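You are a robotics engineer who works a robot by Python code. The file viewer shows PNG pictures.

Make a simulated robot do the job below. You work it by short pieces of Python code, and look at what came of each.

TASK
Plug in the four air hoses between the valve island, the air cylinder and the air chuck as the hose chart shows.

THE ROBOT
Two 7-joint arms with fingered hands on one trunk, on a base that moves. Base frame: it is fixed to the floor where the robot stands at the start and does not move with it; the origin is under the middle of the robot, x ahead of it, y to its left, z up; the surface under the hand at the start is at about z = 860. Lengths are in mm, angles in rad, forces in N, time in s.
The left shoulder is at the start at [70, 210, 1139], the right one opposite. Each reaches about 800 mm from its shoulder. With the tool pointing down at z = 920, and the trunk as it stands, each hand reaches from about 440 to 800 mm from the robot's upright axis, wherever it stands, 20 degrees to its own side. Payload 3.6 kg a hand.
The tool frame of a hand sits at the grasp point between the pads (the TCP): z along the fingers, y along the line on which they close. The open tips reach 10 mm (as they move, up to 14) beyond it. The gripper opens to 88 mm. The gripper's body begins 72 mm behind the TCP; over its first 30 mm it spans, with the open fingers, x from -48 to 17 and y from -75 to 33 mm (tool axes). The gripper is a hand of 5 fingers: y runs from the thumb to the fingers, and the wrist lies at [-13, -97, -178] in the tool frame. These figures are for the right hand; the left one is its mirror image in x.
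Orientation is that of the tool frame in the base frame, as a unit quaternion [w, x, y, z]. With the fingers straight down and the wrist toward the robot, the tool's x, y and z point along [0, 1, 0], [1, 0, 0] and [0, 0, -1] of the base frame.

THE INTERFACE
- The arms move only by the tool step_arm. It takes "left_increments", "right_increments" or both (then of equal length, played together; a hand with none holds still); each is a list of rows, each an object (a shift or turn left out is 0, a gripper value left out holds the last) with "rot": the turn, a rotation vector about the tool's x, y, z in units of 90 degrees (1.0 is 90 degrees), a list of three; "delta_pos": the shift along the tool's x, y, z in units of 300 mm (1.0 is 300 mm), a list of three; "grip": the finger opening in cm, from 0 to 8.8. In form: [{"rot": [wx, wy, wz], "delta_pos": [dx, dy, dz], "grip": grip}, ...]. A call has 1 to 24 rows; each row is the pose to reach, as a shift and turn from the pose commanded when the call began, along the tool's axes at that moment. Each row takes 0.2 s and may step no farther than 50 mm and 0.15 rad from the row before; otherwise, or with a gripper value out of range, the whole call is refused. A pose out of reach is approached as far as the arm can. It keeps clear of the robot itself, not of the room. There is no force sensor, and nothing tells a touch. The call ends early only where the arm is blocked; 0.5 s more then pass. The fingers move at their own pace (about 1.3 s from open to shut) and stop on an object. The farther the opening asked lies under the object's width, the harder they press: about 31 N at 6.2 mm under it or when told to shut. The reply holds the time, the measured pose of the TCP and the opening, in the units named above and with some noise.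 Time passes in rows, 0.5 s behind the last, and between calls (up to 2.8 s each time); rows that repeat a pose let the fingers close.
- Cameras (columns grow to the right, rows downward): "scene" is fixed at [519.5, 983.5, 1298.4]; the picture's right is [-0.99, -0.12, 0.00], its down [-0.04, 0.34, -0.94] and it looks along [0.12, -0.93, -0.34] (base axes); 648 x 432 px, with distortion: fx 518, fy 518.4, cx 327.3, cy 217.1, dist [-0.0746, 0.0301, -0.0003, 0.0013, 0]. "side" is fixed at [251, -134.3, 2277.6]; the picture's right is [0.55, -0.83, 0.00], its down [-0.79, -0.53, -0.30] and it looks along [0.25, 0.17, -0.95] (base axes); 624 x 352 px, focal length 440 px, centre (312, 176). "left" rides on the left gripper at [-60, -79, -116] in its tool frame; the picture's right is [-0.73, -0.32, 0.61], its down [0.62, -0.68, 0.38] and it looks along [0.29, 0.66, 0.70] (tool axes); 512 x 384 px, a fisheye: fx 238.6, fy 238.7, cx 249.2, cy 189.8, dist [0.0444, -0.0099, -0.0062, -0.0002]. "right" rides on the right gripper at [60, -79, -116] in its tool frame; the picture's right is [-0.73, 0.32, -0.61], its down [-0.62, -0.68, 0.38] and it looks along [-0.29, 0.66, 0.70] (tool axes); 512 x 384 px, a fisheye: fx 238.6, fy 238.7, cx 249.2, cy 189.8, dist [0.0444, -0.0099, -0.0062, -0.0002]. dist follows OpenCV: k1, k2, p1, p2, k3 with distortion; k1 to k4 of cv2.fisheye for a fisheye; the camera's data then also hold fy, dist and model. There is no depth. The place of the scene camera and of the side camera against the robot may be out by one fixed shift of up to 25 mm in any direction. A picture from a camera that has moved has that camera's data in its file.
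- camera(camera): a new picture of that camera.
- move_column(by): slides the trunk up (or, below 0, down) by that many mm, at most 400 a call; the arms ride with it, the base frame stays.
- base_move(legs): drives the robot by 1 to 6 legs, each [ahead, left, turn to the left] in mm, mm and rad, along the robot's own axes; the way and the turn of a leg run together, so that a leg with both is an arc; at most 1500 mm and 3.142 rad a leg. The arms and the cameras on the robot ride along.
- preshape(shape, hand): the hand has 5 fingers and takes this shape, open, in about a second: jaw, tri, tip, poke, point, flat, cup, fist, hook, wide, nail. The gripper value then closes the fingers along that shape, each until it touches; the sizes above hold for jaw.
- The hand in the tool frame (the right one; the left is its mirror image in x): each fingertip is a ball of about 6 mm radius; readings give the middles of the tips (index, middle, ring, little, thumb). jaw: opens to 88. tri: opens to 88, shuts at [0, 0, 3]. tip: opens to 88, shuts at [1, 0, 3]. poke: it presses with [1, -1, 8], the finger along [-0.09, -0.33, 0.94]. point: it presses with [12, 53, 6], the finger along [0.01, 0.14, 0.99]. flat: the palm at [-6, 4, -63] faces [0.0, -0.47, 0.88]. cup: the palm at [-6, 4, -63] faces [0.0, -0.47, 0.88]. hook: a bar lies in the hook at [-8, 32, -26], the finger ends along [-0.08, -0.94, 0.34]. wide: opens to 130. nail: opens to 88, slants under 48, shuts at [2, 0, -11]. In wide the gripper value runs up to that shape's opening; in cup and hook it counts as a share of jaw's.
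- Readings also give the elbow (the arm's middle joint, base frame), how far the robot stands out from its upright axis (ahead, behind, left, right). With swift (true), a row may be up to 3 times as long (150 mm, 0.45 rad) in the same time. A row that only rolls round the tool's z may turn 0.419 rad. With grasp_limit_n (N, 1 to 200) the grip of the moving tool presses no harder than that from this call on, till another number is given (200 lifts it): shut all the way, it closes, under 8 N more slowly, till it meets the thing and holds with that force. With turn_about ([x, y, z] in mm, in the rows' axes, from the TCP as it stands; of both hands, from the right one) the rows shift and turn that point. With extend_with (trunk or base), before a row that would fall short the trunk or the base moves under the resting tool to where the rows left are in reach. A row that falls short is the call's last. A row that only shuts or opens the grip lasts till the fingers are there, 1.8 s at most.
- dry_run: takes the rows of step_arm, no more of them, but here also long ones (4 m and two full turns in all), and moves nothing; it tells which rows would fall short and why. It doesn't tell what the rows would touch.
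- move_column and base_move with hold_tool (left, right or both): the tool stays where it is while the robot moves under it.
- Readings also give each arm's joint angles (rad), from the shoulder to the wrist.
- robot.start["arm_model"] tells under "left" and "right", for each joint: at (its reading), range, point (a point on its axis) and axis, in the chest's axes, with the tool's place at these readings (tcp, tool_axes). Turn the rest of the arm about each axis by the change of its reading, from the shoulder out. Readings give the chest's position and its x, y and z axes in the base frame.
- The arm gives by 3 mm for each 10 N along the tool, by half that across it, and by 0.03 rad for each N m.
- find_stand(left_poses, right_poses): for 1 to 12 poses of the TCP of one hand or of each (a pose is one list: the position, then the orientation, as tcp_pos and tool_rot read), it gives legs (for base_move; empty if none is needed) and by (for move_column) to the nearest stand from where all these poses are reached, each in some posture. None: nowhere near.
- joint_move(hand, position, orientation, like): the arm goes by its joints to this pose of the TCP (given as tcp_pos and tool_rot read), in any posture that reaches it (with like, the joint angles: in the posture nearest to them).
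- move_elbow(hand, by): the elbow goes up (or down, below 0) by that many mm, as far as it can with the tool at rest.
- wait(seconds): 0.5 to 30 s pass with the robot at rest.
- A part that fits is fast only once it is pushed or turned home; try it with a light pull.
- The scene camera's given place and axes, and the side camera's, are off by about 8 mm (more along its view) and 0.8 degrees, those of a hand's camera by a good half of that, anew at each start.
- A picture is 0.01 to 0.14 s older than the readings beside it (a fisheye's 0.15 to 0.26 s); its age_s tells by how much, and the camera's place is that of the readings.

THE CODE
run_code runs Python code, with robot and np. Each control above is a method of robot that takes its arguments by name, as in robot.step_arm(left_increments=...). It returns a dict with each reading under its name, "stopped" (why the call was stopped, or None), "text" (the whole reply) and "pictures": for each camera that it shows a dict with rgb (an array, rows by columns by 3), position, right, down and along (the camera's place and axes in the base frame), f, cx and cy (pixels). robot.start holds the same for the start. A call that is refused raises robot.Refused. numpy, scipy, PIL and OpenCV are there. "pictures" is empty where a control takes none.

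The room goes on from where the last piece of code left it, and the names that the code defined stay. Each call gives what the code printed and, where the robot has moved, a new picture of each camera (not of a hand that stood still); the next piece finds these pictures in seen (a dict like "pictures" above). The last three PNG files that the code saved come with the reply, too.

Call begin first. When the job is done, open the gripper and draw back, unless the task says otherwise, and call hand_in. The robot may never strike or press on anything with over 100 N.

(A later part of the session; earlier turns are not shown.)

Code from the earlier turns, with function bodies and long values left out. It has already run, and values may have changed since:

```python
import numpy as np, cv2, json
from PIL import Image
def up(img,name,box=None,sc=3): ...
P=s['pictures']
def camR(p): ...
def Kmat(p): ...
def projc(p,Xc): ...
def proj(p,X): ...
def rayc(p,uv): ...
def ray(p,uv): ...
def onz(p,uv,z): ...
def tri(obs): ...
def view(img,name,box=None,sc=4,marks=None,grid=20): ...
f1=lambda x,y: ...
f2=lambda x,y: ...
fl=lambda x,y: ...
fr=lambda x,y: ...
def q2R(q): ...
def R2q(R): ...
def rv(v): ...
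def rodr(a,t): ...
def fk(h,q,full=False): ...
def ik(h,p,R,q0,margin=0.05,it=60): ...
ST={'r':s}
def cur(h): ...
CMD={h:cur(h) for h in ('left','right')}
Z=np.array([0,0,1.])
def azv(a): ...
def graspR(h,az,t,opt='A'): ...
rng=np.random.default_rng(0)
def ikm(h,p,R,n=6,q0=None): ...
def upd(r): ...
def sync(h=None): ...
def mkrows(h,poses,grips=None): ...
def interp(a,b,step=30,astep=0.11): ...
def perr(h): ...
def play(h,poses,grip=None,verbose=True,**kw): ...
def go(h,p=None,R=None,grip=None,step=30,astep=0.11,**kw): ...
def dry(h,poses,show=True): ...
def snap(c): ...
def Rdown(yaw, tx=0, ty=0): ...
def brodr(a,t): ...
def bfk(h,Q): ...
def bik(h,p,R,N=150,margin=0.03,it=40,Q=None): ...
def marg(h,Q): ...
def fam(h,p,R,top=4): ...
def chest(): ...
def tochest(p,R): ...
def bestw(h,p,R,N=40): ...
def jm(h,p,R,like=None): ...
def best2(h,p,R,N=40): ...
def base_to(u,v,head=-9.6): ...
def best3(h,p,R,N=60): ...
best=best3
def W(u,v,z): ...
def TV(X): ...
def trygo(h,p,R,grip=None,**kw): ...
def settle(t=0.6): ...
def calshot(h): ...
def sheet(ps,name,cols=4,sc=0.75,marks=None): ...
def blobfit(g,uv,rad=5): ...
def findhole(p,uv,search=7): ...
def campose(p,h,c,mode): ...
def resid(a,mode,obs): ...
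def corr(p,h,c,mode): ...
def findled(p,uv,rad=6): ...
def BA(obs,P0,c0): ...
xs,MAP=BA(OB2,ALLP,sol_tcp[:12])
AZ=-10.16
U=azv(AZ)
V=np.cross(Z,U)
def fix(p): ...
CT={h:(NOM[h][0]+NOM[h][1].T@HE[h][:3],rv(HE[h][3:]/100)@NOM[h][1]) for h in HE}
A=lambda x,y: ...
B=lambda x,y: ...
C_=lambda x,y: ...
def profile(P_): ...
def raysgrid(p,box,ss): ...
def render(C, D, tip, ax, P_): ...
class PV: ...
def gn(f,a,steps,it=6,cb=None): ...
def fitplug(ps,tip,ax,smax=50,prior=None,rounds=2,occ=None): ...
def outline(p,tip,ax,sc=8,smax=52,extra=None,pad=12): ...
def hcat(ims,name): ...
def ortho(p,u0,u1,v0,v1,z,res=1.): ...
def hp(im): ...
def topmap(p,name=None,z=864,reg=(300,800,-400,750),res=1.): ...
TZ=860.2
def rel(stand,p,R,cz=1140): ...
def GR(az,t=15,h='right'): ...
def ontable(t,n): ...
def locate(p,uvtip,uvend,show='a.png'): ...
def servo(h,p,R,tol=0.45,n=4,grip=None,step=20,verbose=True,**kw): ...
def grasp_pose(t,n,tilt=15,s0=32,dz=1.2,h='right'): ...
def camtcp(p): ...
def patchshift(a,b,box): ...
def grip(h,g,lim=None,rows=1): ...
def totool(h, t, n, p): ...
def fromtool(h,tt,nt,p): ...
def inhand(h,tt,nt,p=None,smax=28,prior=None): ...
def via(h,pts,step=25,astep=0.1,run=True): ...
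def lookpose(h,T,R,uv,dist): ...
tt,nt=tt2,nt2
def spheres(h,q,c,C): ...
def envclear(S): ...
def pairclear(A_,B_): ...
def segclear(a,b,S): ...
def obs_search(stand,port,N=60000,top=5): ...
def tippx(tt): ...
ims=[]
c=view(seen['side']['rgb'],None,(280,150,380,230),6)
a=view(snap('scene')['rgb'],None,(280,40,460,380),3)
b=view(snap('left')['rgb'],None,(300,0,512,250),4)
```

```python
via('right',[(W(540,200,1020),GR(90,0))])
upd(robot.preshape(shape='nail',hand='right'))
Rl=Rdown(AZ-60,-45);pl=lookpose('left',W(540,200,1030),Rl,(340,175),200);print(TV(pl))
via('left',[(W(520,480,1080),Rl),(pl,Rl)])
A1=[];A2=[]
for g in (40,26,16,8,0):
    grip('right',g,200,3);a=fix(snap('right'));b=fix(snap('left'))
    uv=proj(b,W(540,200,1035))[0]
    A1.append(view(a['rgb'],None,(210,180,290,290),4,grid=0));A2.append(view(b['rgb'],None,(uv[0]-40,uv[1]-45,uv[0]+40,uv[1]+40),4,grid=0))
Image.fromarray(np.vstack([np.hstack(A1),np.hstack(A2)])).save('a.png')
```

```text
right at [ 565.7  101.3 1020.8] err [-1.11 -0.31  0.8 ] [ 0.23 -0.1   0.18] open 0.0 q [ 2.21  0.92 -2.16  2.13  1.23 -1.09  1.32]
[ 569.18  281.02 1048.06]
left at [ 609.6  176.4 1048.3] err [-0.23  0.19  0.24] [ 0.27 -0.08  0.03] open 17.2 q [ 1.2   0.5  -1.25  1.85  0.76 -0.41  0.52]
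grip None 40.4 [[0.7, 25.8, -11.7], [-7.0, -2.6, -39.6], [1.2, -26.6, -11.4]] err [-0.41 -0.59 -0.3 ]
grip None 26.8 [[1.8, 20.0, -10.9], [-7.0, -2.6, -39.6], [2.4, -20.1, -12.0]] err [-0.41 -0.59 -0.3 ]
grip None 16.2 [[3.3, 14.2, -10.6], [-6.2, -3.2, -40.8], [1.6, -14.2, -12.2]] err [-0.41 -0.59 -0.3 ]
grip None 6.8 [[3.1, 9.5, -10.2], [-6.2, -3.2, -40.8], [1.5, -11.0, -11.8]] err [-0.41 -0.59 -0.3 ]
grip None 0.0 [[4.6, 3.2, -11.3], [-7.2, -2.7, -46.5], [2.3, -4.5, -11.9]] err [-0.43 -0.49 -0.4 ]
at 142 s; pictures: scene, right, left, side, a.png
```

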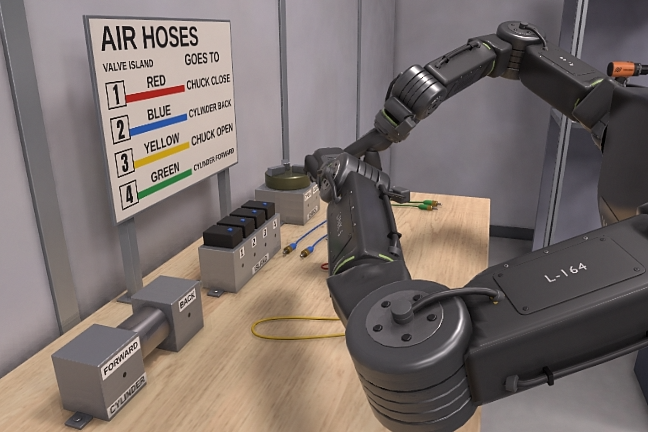

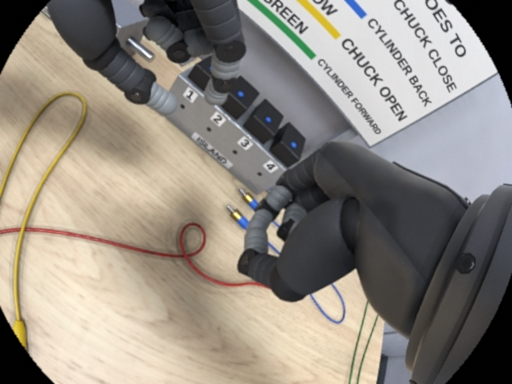

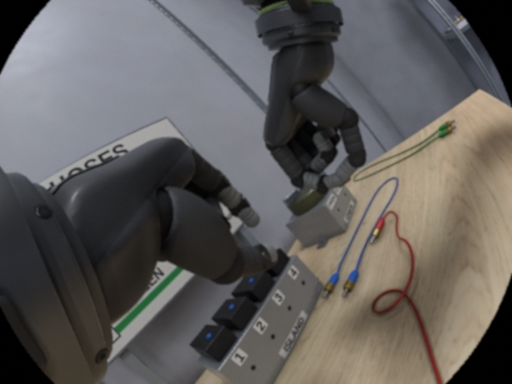

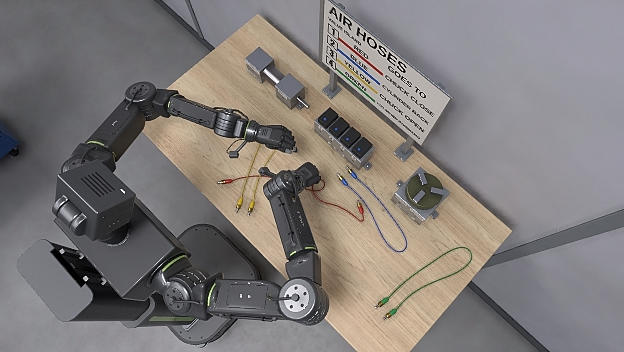

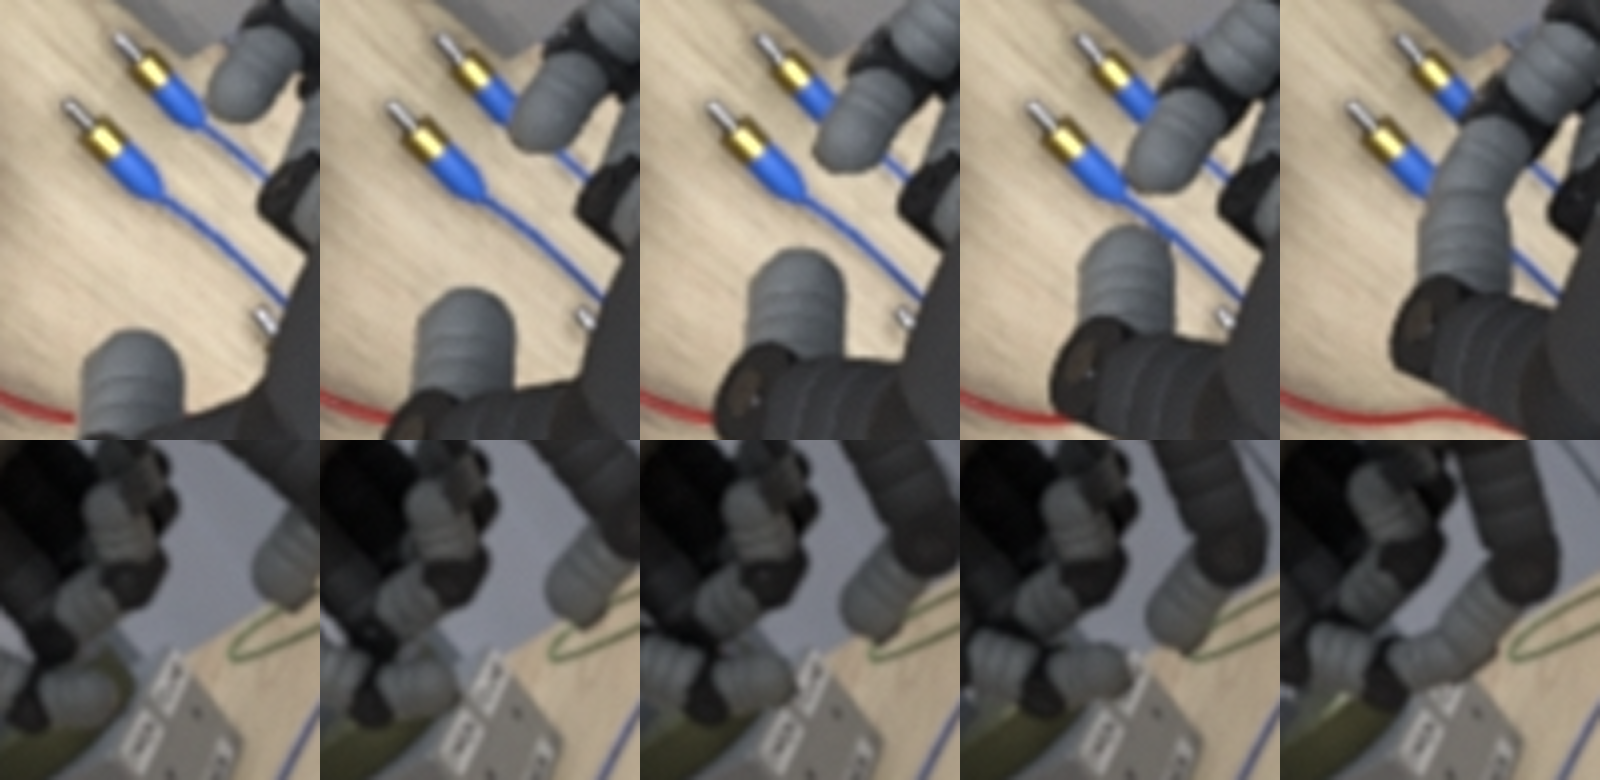

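```python
via('left',[(W(520,430,1090),Rdown(AZ-50,-30))])
grip('right',28)
via('right',[(W(585,10,950),GR(65,15))])
settle();g1=fix(snap('right'));view(g1['rgb'],'a.png',(100,130,330,320),5);
```

```text
left at [ 587.1  329.3 1090. ] err [-0.6  -2.23  0.  ] [-0.14  0.08  0.12] open 17.2 q [ 1.37  0.94 -1.19  2.22  1.09 -0.75  0.55]
grip None 27.5 [[1.9, 20.0, -10.1], [-7.2, -3.0, -40.5], [0.8, -19.7, -10.7]] err [0.31 0.45 1.9 ]
right at [576.7 -91.5 948.1] err [-0.89  1.85 -1.9 ] [ 0.21  0.09 -0.03] open 27.5 q [ 1.96  1.32 -2.12  1.86  1.1  -0.86  1.28]
at 149 s; pictures: scene, right, left, side, a.png
```

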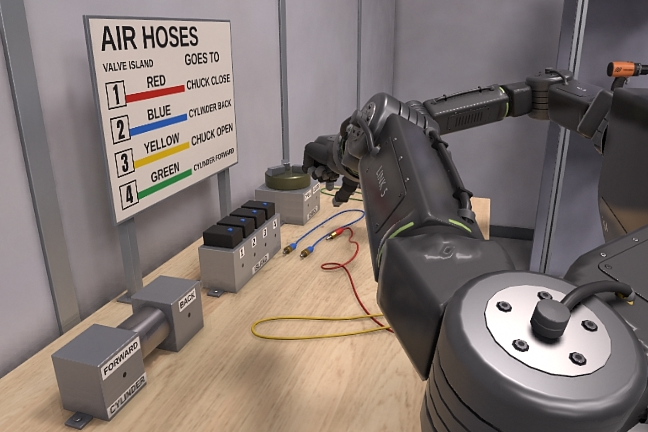

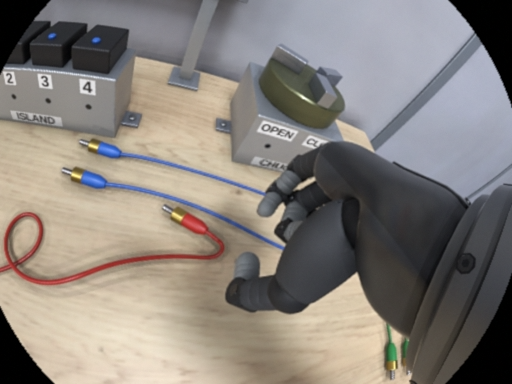

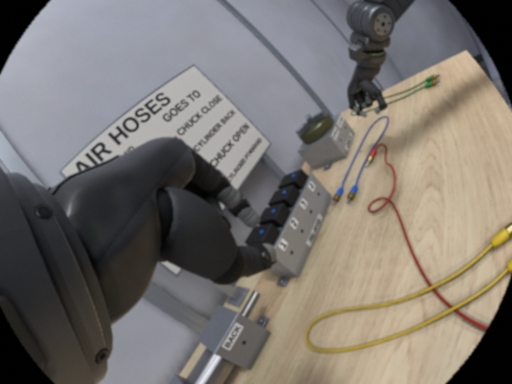

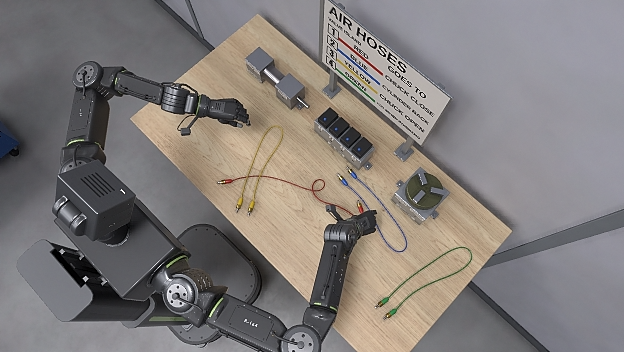

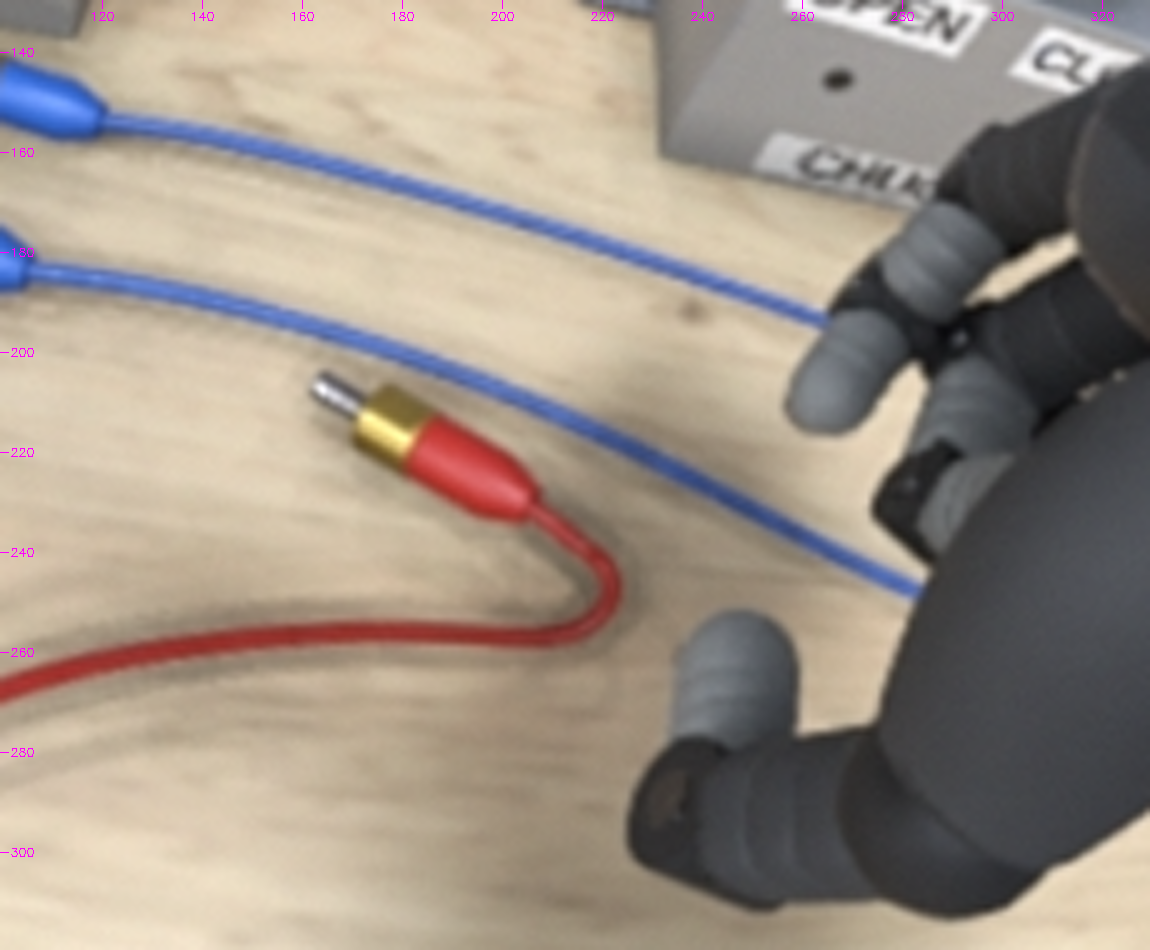

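```python
t,n=locate(g1,(163,206),(207,229),None)
sidev=np.cross(n,Z)
for uv in [(160,196),(180,201),(200,207.5),(220,216),(240,226)]:
    X=onz(g1,uv,TZ+2.5);print('blue s %.1f side %.1f'%(-(X-t)@n,(X-t)@sidev))
fl_=fix(snap('left'))
for uv in [(214,236),(222,246),(215,256),(190,256),(150,256),(110,264)]:
    X=onz(g1,uv,TZ+3);print('red s %.1f side %.1f'%(-(X-t)@n,(X-t)@sidev))
im=ortho(g1,480,720,-120,260,TZ+4,0.33);Image.fromarray(im).save('a.png')
```

```text
tip [643.66  63.55 866.43] az 64.7291045413152 pitch -2.0013844865826047
blue s -7.1 side 10.3
blue s 12.7 side 17.3
blue s 33.6 side 22.8
blue s 56.0 side 26.1
blue s 79.6 side 27.6
red s 59.9 side 2.0
red s 71.4 side -3.3
red s 69.5 side -16.2
red s 48.6 side -28.5
red s 17.6 side -47.7
red s -8.1 side -73.2
at 149 s; pictures: a.png
```

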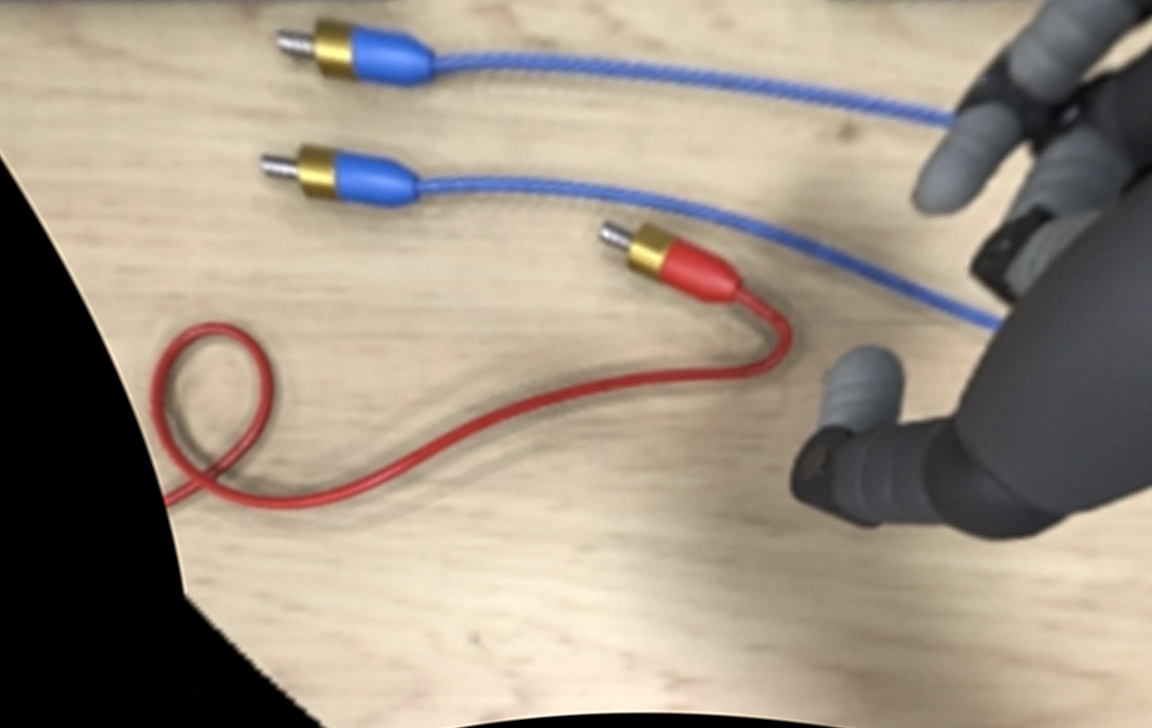

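```python
def nail_pose(t,n,tilt=15,s0=36,hc=6.5,side=0,h='right'):
    az=np.degrees(np.arctan2(n[1],n[0]));R=graspR(h,az,tilt)
    c=t-n*s0+np.cross(n,Z)*side;c[2]=TZ+hc;return c-R@np.array([2 if h=='right' else -2,0,-11.]),R
n[2]=0;n/=np.linalg.norm(n)
gp,gR=nail_pose(t,n,side=-1.5)
go('right',gp+Z*22,gR,grip=23);settle()
g2=fix(snap('right'));t2,n2,_=fitplug([g2],t,n,40,prior=ontable);print(TV(t2),TV(t2-t),'err',TV(perr('right')[0]),TV(camtcp(g2['raw'])[0]-CMD['right'][0]))
# aim relative to what the camera sees
a_,b_=totool('right',t2,n2,g2);pc,Rc=CMD['right'];tcmd=pc+Rc@a_;ncmd=Rc@b_;ncmd[2]=0;ncmd/=np.linalg.norm(ncmd);print('plug in commanded frame',TV(tcmd))
gp,gR=nail_pose(tcmd,ncmd,side=-1.5);gp=gp+Z*((tcmd-Rc@b_*22)[2]-(TZ+7))
go('right',gp+Z*6,gR,step=6);go('right',gp,gR,step=2)
g3=fix(snap('right'));t3,n3,_=fitplug([g3],t2,n2,40,prior=ontable);tt,nt=totool('right',t3,n3,g3);print(tt,nt,ST['r']['right_fingertips'])
hcat([outline(g2,t2,n2,5,pad=30),outline(g3,t3,n3,5,pad=30)],'a.png')
```

```text
right at [622.4 -79.3 876.3] err [-0.82 -0.6  -1.26] [0.19 0.08 0.34] open 21.8 q [ 1.76  1.11 -2.15  1.66  0.98 -0.67  1.47]
[642.57  64.32 866.85] [-1.09  0.77  0.42] err [-0.7  -0.73 -1.16] [ 0.66 -1.06 -1.65]
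plug in commanded frame [643.01  65.1  868.2 ]
right at [623.3 -77.3 861.8] err [ 0.09  0.04 -1.07] [ 0.15  0.3  -0.01] open 22.1 q [ 1.72  1.1  -2.15  1.64  0.94 -0.64  1.5 ]
right at [623.  -77.8 855.3] err [-0.21 -0.46 -1.57] [0.21 0.19 0.03] open 22.6 q [ 1.7   1.09 -2.15  1.63  0.92 -0.64  1.51]
[37.27  0.61 -1.65] [ 0.96 -0.03  0.28] [[1.1, 17.6, -9.0], [-7.2, -3.0, -40.5], [-20.9, -5.6, -45.5], [-31.3, -6.5, -52.7], [1.8, -18.2, -11.1]]
at 153 s; pictures: scene, right, side, a.png
```

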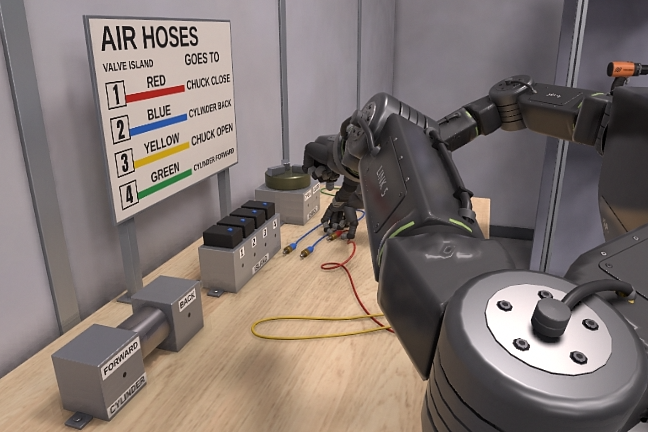

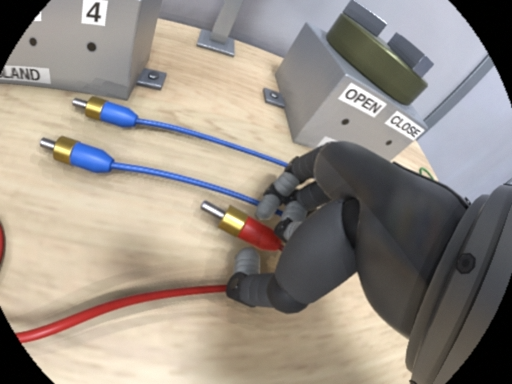

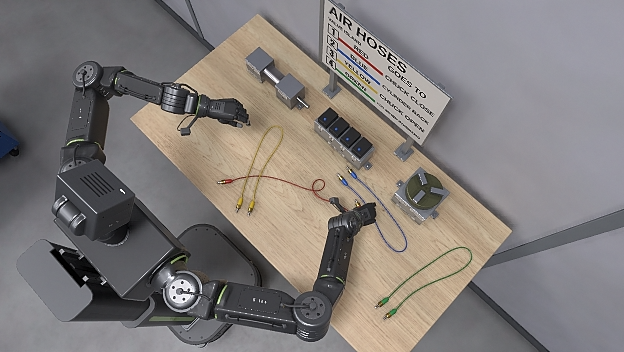

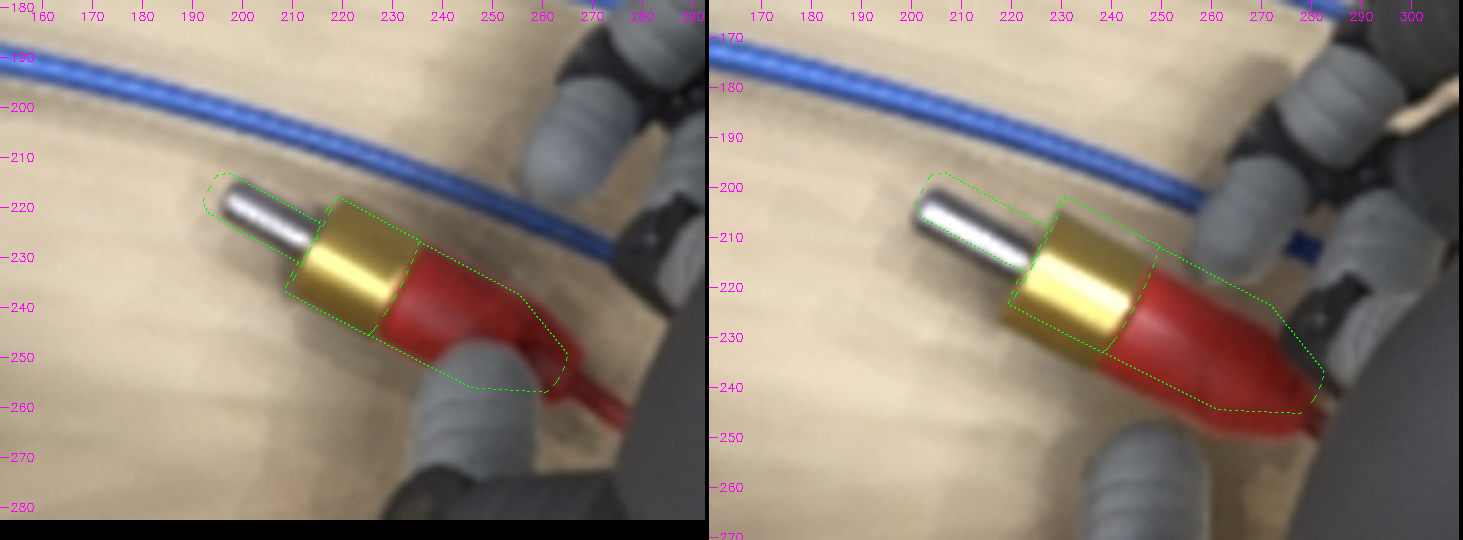

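```python
a,e=tri([(g1,(163,206)),(g2,(195.8,217.6)),(g3,(201.5,203))]);b,e2=tri([(g1,(207,229)),(g2,(264.5,253.5)),(g3,(281,246))]);print(TV(a),e,TV(b),e2,np.linalg.norm(a-b))
nn=(a-b)/np.linalg.norm(a-b)
t3,n3,_=fitplug([g1,g2,g3],a,nn,42);print(TV(t3),TV(n3),totool('right',t3,n3,g3))
hcat([outline(g,t3,n3,5,pad=20) for g in (g1,g2,g3)],'a.png')
```

```text
[651.67  60.55 848.98] [array([-0.1,  0.8]), array([-1.8, -1.3]), array([2.2, 0.1])] [620.63  17.84 870.01] [array([-0.6,  2.6]), array([-0.6, -0.6]), array([ 1.5, -3.5])] 56.829627964696606
[649.77  59.4  851.26] [ 0.46  0.88 -0.12] (array([30.73,  9.57, 12.5 ]), array([0.93, 0.06, 0.37]))
at 153 s; pictures: a.png
```

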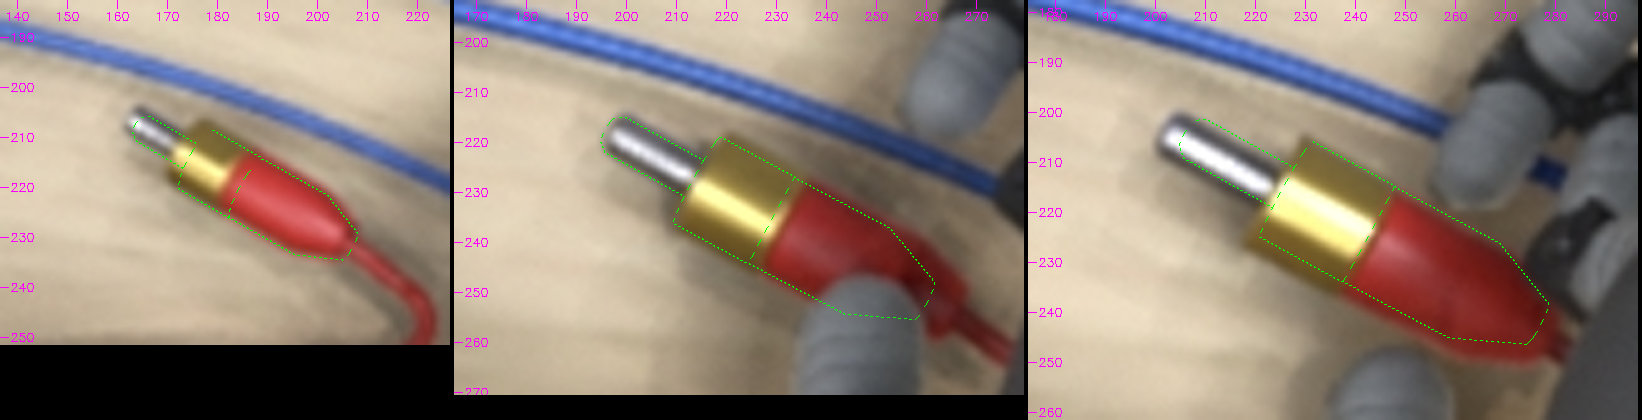

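```python
t3,n3=locate(g3,(201.5,203),(281,246),None);tt,nt=totool('right',t3,n3,g3);print(tt,nt)
for dz in (-1.5,-3):
    go('right',gp+Z*dz,gR);g4=fix(snap('right'));print('cam-cmd',TV(camtcp(g4['raw'])[0]-CMD['right'][0]),patchshift(g3['rgb'],g4['rgb'],(60,85,150,180)),ST['r']['right_fingertips'][0],ST['r']['right_fingertips'][4])
grip('right',0,5,2)
g5=fix(snap('right'))
hcat([outline(g3,t3,n3,5,pad=30),view(g4['rgb'],None,(170,160,310,290),5),view(g5['rgb'],None,(170,160,310,290),5)],'a.png')
```

```text
tip [640.78  66.39 866.63] az 65.64028171924305 pitch -1.2734226880207788
[37.27 -1.55 -1.63] [ 0.96 -0.    0.28]
right at [623.  -77.3 855. ] err [-0.21  0.04 -0.37] [ 0.05 -0.02  0.1 ] open 23.2 q [ 1.7   1.09 -2.14  1.63  0.92 -0.63  1.52]
cam-cmd [ 0.74  0.2  -0.4 ] [ 0.78 -0.26] [1.1, 17.6, -9.0] [1.8, -18.2, -11.1]
right at [624.6 -76.5 854.6] err [1.39 0.84 0.73] [0.1  0.13 0.12] open 23.6 q [ 1.69  1.09 -2.14  1.63  0.92 -0.63  1.51]
cam-cmd [1.79 1.27 1.47] [ 0.79 -0.99] [2.2, 18.2, -10.7] [1.6, -18.3, -12.5]
grip None 12.8 [[2.5, 11.0, -10.2], [-7.2, -3.0, -40.5], [1.7, -13.7, -11.3]] err [1.01 1.14 0.63]
at 155 s; pictures: scene, right, side
```

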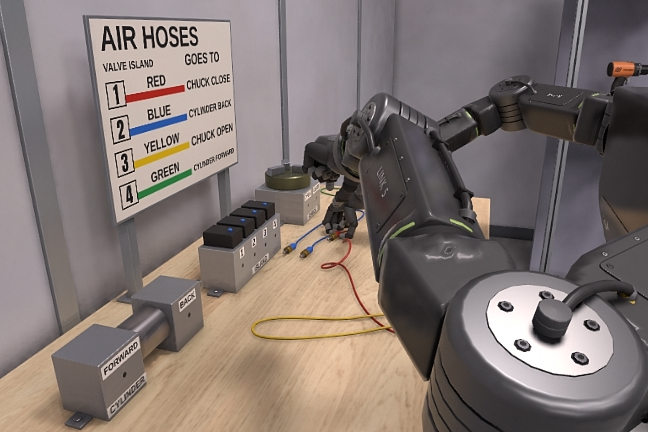

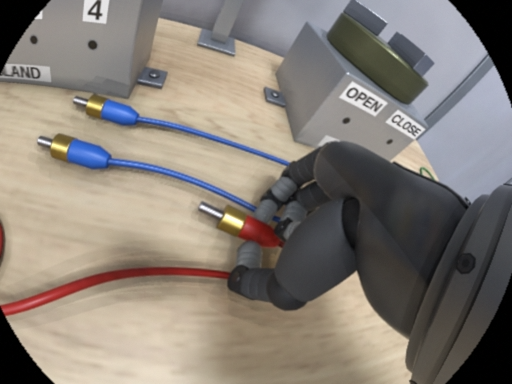

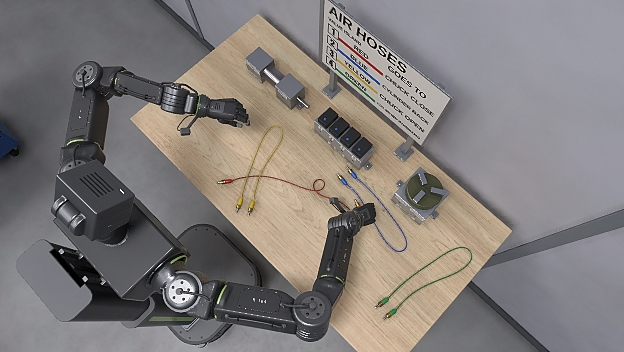

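```python
def fit2(p,t,n,smax=28,prior=None):
    # coarse search in the picture plane, then the fine fit
    v=PV(p,t,n,smax,ss=1,pad=9);v.sig=1.3;d=(t-p['position'])/np.linalg.norm(t-p['position']);e1=np.cross(d,n);e1/=np.linalg.norm(e1);e2=np.cross(d,e1);bestc=None
    for a in np.arange(-4,4.1,1.33):
        for b in (-2.5,0,2.5):
            for c in (-.2,-.1,0,.1,.2):
                nn=n+e1*c;nn/=np.linalg.norm(nn);t_=t-n*25+e1*a+e2*b+nn*25;v.res(t_,nn);cst=np.log1p((np.linalg.norm(v.e,axis=1)/25)**2).sum()
                if bestc is None or cst<bestc[0]: bestc=(cst,t_,nn)
    return fitplug([p],bestc[1],bestc[2],smax,prior=prior)[:2]
def inhand(h,tt,nt,p=None,smax=30,prior=None):
    p=p or fix(snap(h));t,n=fromtool(h,tt,nt,p);t,n=fit2(p,t,n,smax,prior)
    tt,nt=totool(h,t,n,p);ft=np.array(ST['r'][h+'_fingertips'])[[0,4]]
    d=[(f-tt)-((f-tt)@nt)*nt for f in ft]
    print('in hand tip',tt,'px',proj(p,t)[0],'yaw %.1f pitch %.1f'%(np.degrees(np.arcsin(nt[1])),np.degrees(np.arcsin(nt[2]))),'finger offs',[x[1:].round(1).tolist() for x in d],'open',ST['r'][h+'_opening'])
    return tt,nt,p,t,n
tt,nt,pa_,ta,na=inhand('right',tt,nt,g5)
go('right',gp+Z*25,gR,step=7)
tt,nt,pb_,tb,nb=inhand('right',tt,nt)
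settle(3)
tt,nt,pc_,tc,nc=inhand('right',tt,nt)
hcat([outline(pa_,ta,na,5,pad=20),outline(pb_,tb,nb,5,pad=20),outline(pc_,tc,nc,5,pad=20)],'b.png')
```

```text
in hand tip [37.64 -2.45 -0.12] px [198.23 204.79] yaw -5.7 pitch 14.5 finger offs [[9.7, -0.6], [-14.9, -2.1]] open 12.8
right at [623.4 -77.4 879.6] err [ 0.19 -0.06 -2.27] [0.01 0.08 0.01] open 10.0 q [ 1.73  1.12 -2.1   1.66  0.98 -0.69  1.45]
in hand tip [36.73 -2.78  1.83] px [197.7  207.28] yaw -5.8 pitch 17.3 finger offs [[9.6, -1.0], [-14.6, -2.4]] open 10.0
in hand tip [36.35 -1.96  2.88] px [198.04 207.24] yaw -5.7 pitch 17.2 finger offs [[8.8, -2.2], [-15.3, -3.6]] open 10.0
at 159 s; pictures: scene, right, side, b.png
```

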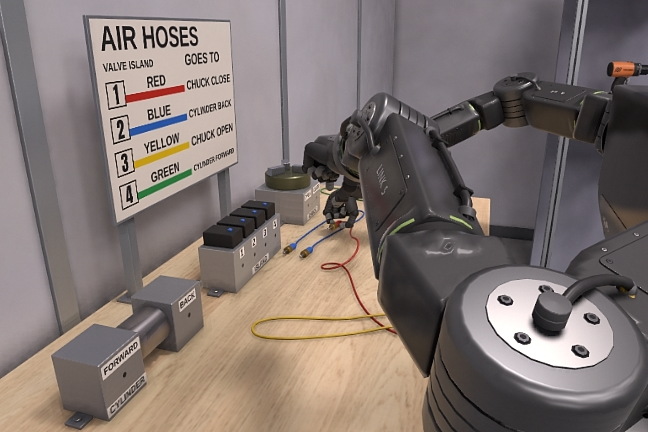

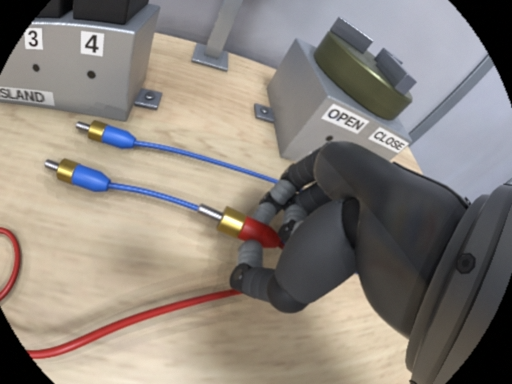

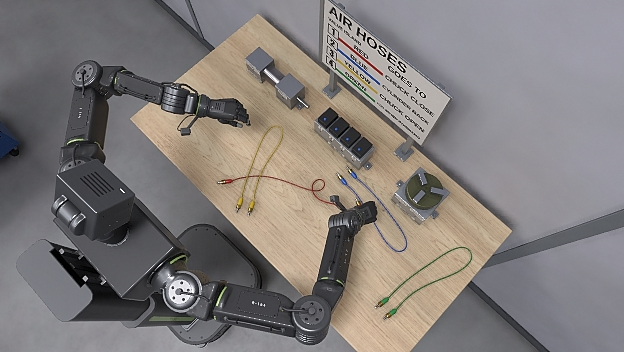

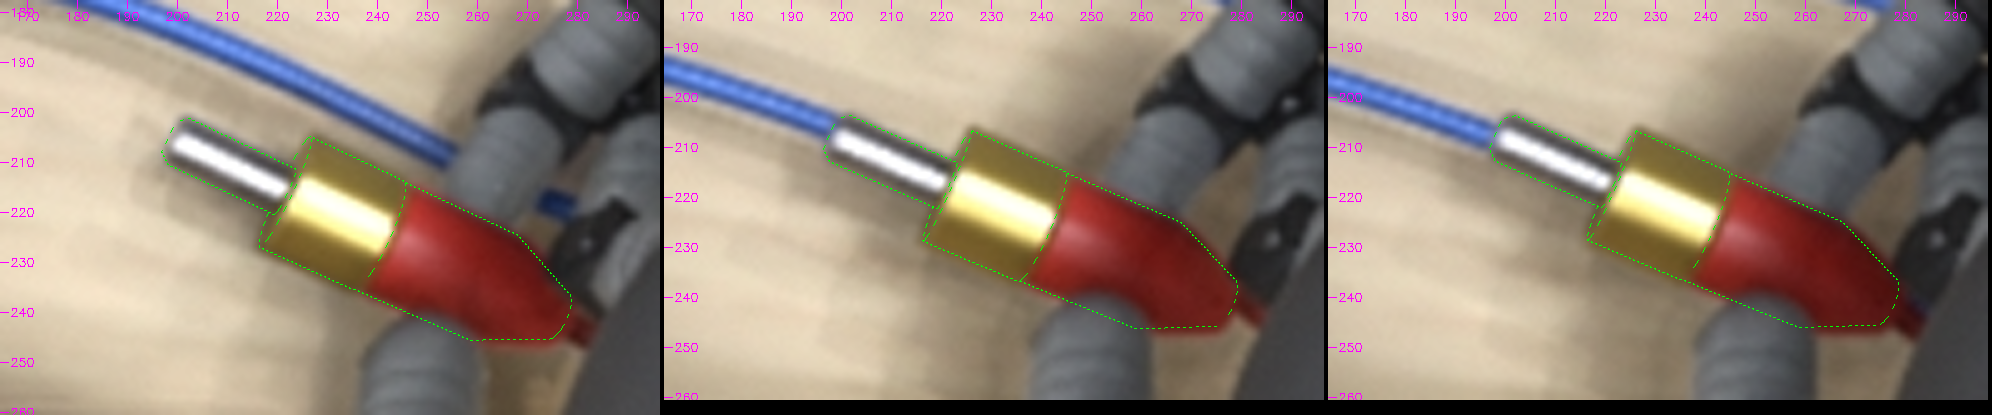

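```python
grip('right',0,9,2)
tt,nt,pa_,ta,na=inhand('right',tt,nt)
ok=via('right',[(W(570,-30,890),GR(40,17)),(W(560,-100,892),GR(15,17))],step=12,astep=.06)
tt,nt,pb_,tb,nb=inhand('right',tt,nt)
b=view(snap('left')['rgb'],None,(330,90,480,300),3)
hcat([outline(pa_,ta,na,5,pad=20),outline(pb_,tb,nb,5,pad=20),b],'c.png')
```

```text
grip None 9.7 [[2.4, 8.7, -10.8], [-7.0, -3.3, -45.6], [1.7, -13.7, -11.3]] err [ 0.2  -0.03 -2.47]
in hand tip [36.39 -2.76  2.85] px [197.4  208.18] yaw -7.1 pitch 16.1 finger offs [[6.8, -3.2], [-15.3, -4.3]] open 9.7
right at [ 533.8 -196.6  888.9] err [ 0.22  0.61 -3.1 ] [ 0.54 -0.13  0.11] open 9.6 q [ 1.68  1.33 -2.    1.77  0.79 -1.21  2.12]
in hand tip [36.11 -0.38  3.86] px [198.82 206.06] yaw -6.8 pitch 15.1 finger offs [[6.2, -3.7], [-17.5, -5.9]] open 9.6
at 164 s; pictures: scene, right, side, c.png
```

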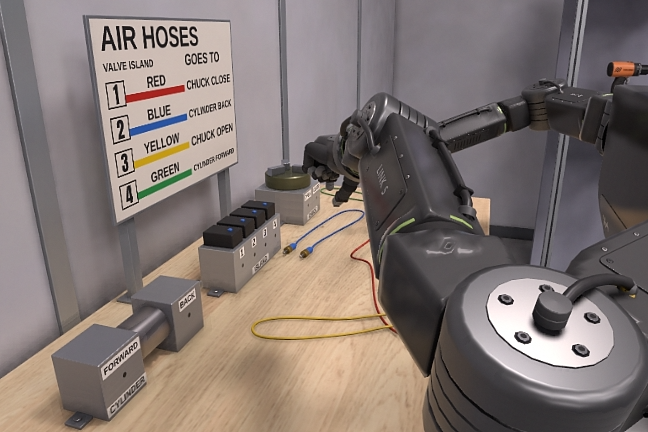

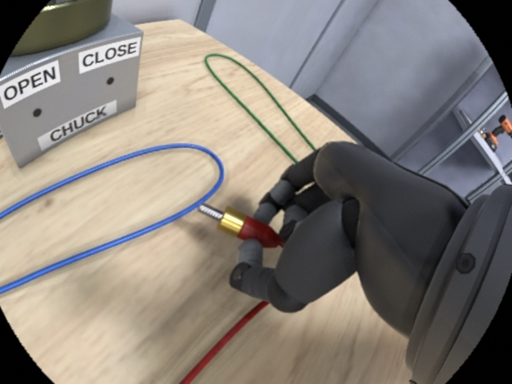

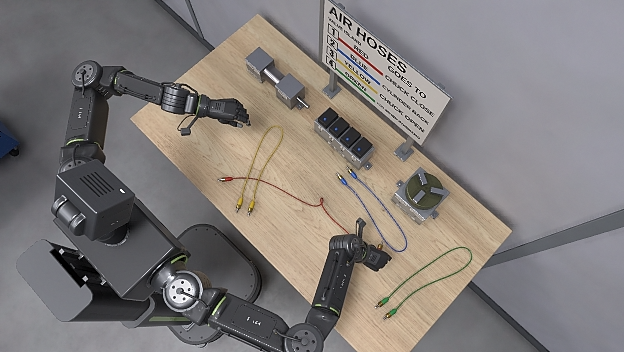

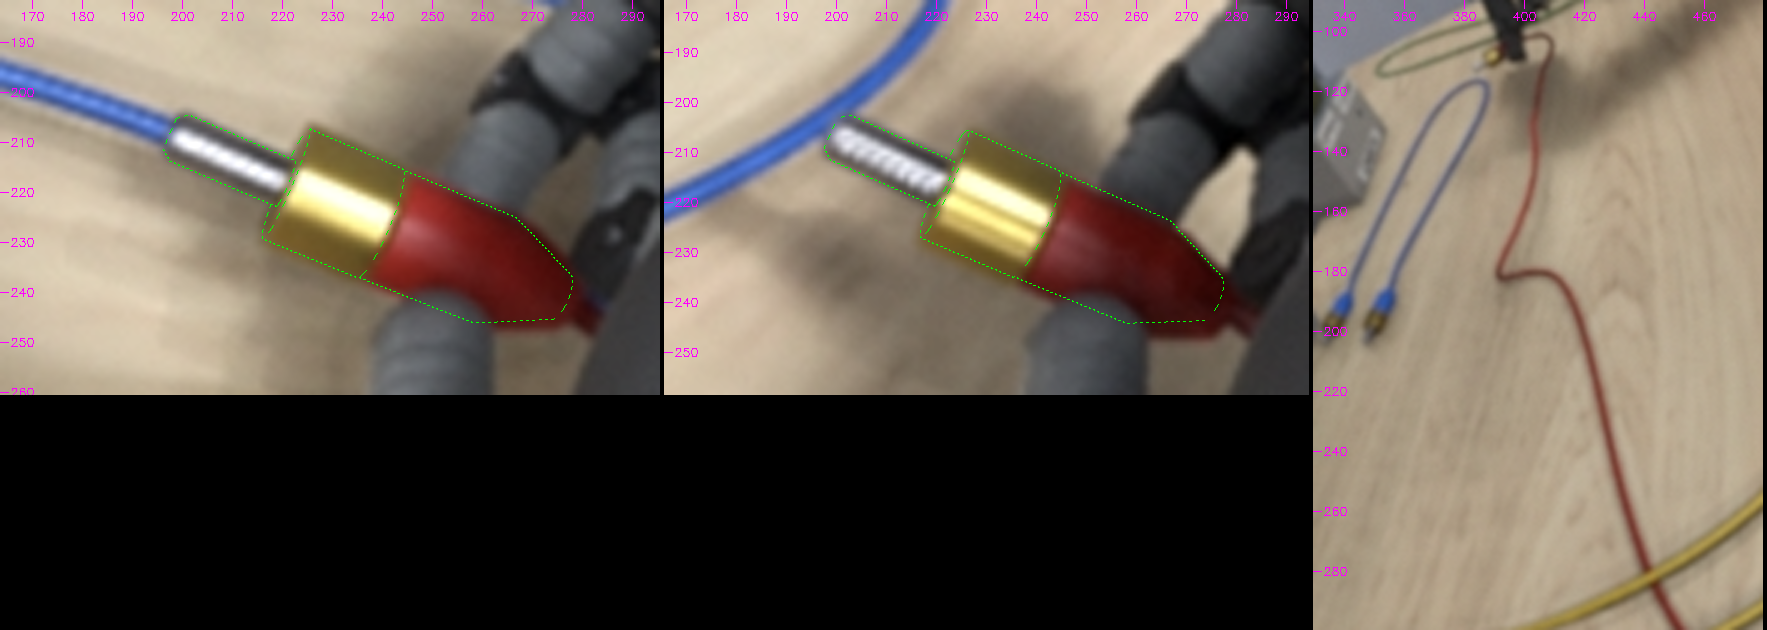

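```python
def aimR(nt,h='right',roll=0):
    # tool orientation that puts the in-hand axis nt on U, with the pinch line level
    y=np.array([0,1.,0]);a=np.cross(nt,y);a/=np.linalg.norm(a);b=np.cross(a,nt)
    sg=1 if h=='right' else -1
    Wd=np.c_[U,-V*sg,np.cross(U,-V*sg)]
    return rv(U*np.radians(roll))@Wd@np.c_[nt,b,a].T
def obs_search(stand,port,Rr_,tt,cz=1145,N=300000,top=4):
    c=W(stand[0]+5,stand[1],cz);C=np.c_[U,V,Z];pr=port-Rr_@tt
    mg,qr=best('right',*rel(stand,pr+U*16,Rr_,cz));mg2,_=best('right',*rel(stand,pr-U*40,Rr_,cz));print(stand,'right margin %.2f %.2f'%(mg,mg2),qr)
    if qr is None: return []
    SR=spheres('right',qr,c,C);rc=pr+Rr_@CT['right'][0];rd=(port-rc)/np.linalg.norm(port-rc)
    lo=np.array([.5,-.2,-2.4,.4,-.3,-1.25,-2.7]);hi=np.array([2.4,1.3,-.4,2.2,2.7,-.25,2.7])
    Q=rng.uniform(lo,hi,(N,7));p,R,pts,_=bfk('left',Q);p=p@C.T+c;R=C@R
    cam=p+R@CT['left'][0];v=port-cam;ds=np.linalg.norm(v,axis=1)
    vc=np.einsum('ij,nkj,nk->ni',CT['left'][1],R,v);uv=projc(P['left'],vc)
    free=(np.hypot(uv[:,0]-250,uv[:,1]-190)<190)&(uv[:,1]>35)&(uv[:,1]<350)&((uv[:,0]>300)|(uv[:,1]<115))
    sens=np.linalg.norm(np.cross(v/ds[:,None],rd),axis=1)/ds*238;off=(v@U)/ds
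    k=np.nonzero(free&(p[:,2]>900)&(cam[:,2]>910)&(off>.2)&(off<.62)&(sens>.3))[0];k=k[np.argsort(-sens[k])];out=[]
    for i in k[:1500]:
        SL=spheres('left',Q[i],c,C)
        if envclear(SL).min()>30 and pairclear(SL,SR)>35 and segclear(cam[i],port,SR[3:]).min()>0:
            out.append((p[i],R[i],Q[i]));print('  sens %.2f dist %.0f'%(sens[i],ds[i]),'tcp',TV(p[i]-port).round(),'cam',TV(cam[i]-port).round(),'uv',uv[i].round(),'q',Q[i],'clear %.0f %.0f'%(envclear(SL).min(),pairclear(SL,SR)))
            if len(out)>=top: break
    return out
tt=np.array([37,-5.5,-1.]);nt=np.array([.955,-.12,.27]);nt/=np.linalg.norm(nt)
Ri=aimR(nt);print(TV(Ri@nt),np.c_[U,V,Z].T@Ri)
OS={}
for stand in [(30,385),(55,300),(60,230)]: OS[stand]=obs_search(stand,MAP['close'],Ri,tt)
```

```text
[ 1.  0. -0.] [[ 0.96 -0.12  0.27]
 [-0.12 -0.99 -0.03]
 [ 0.27  0.   -0.96]]
(30, 385) right margin 0.27 0.21 [ 1.63  0.56 -2.29  0.66  1.42 -1.14  2.05]
  sens 0.55 dist 388 tcp [-81. 286.  30.] cam [-231.  311.   20.] uv [291.  48.] q [ 1.24 -0.11 -1.65  1.26 -0.18 -0.93  0.79] clear 35 95
  sens 0.54 dist 347 tcp [-91. 226.   2.] cam [-208.  262.   93.] uv [380. 139.] q [ 1.24 -0.19 -1.64  1.03  0.15 -0.63  1.99] clear 32 92
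  sens 0.53 dist 386 tcp [-69. 276.   6.] cam [-212.  320.   37.] uv [364. 107.] q [ 1.04 -0.03 -1.39  1.16 -0.3  -0.48  1.36] clear 34 123
  sens 0.53 dist 397 tcp [-103.  233.   42.] cam [-222.  327.   30.] uv [304. 168.] q [ 0.9  -0.13 -1.09  1.19  0.49 -0.32 -0.47] clear 45 63
(55, 300) right margin 0.17 0.11 [ 1.79  0.57 -2.39  1.1   1.37 -1.25  2.4 ]
  sens 0.65 dist 310 tcp [-36. 212.  23.] cam [-183.  244.   51.] uv [312.  74.] q [ 1.6  -0.12 -2.05  1.21  0.18 -0.64  1.38] clear 32 36
  sens 0.63 dist 302 tcp [-90. 126.  39.] cam [-111.  277.   48.] uv [318. 229.] q [ 1.12 -0.13 -1.33  1.07  1.31 -0.47 -2.45] clear 42 41
  sens 0.62 dist 307 tcp [-133.  159.   55.] cam [-70. 297.  38.] uv [412. 165.] q [ 0.98 -0.06 -1.1   0.97  2.15 -0.87  2.36] clear 36 59
  sens 0.61 dist 324 tcp [-145.  107.   59.] cam [-193.  252.   65.] uv [343. 246.] q [ 1.56 -0.16 -1.89  1.32  0.54 -0.28 -0.65] clear 72 40
(60, 230) right margin 0.12 0.09 [ 1.83  0.45 -2.43  1.19  1.44 -1.3   2.55]
  sens 0.67 dist 283 tcp [-121.  128.   53.] cam [-70. 271.  38.] uv [397. 173.] q [ 0.9   0.06 -1.02  1.17  1.96 -0.83  2.56] clear 36 43
  sens 0.67 dist 307 tcp [-145.  118.   70.] cam [-155.  264.   27.] uv [399. 234.] q [ 0.85  0.12 -1.08  1.48  1.69 -0.51 -2.65] clear 34 42
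  sens 0.64 dist 272 tcp [-183.   73.   67.] cam [-138.  218.   86.] uv [384.  67.] q [ 1.04  0.09 -1.41  1.42  1.74 -0.31  2.46] clear 33 55
  sens 0.62 dist 317 tcp [-132.  108.   58.] cam [-184.  251.   60.] uv [319. 186.] q [ 1.1   0.07 -1.53  1.6   0.04 -0.65 -1.4 ] clear 43 41
at 164 s; pictures: none, as the robot has not moved
```

```python
port=MAP['close']
def tip_to(h,X,R,tt,**kw): return go(h,X-R@tt,R,**kw)
ok=via('right',[(port-U*90-Ri@tt,Ri),(port-U*30-Ri@tt,Ri)],step=10,astep=.05)
po,Ro,qo=OS[(30,385)][2];po=po-U*20+Z*25
def armclear():
    c,C=chest();r=ST['r'];SL=spheres('left',r['left_joint angles'],c,C);SR=spheres('right',r['right_joint angles'],c,C)
    print('clear env L %.0f R %.0f pair %.0f'%(envclear(SL).min(),envclear(SR[1:]).min(),pairclear(SL,SR)))
print(np.c_[U,V,Z].T@Ro)
via('left',[(po+Z*70-U*40+V*60,Ro),(po,Ro)]);armclear()
settle();a=fix(snap('right'));b=fix(snap('left'))
uv=proj(b,port)[0]
hcat([view(a['rgb'],None,(110,120,300,270),5,proj(a,[MAP['close'],MAP['open']])),view(b['rgb'],None,(uv[0]-35,uv[1]-35,uv[0]+45,uv[1]+40),9,proj(b,[MAP['close'],MAP['open']]),10)],'a.png')
```

```text
right at [ 625.2 -220.5  889.7] err [ 0.09  0.99 -2.06] [0.28 0.06 0.03] open 9.6 q [ 1.59  0.86 -1.98  1.11  1.04 -1.31  2.24]
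[[ 0.63  0.56  0.53]
 [ 0.77 -0.45 -0.45]
 [-0.01  0.7  -0.72]]
left at [650.7  54.6 933.9] err [-0.25 -1.18 -0.14] [ 0.19 -0.27 -0.07] open 17.2 q [ 0.92 -0.03 -1.22  1.3  -0.21 -0.53  1.06]
clear env L 62 R 25 pair 110
at 171 s; pictures: scene, right, left, side, a.png
```

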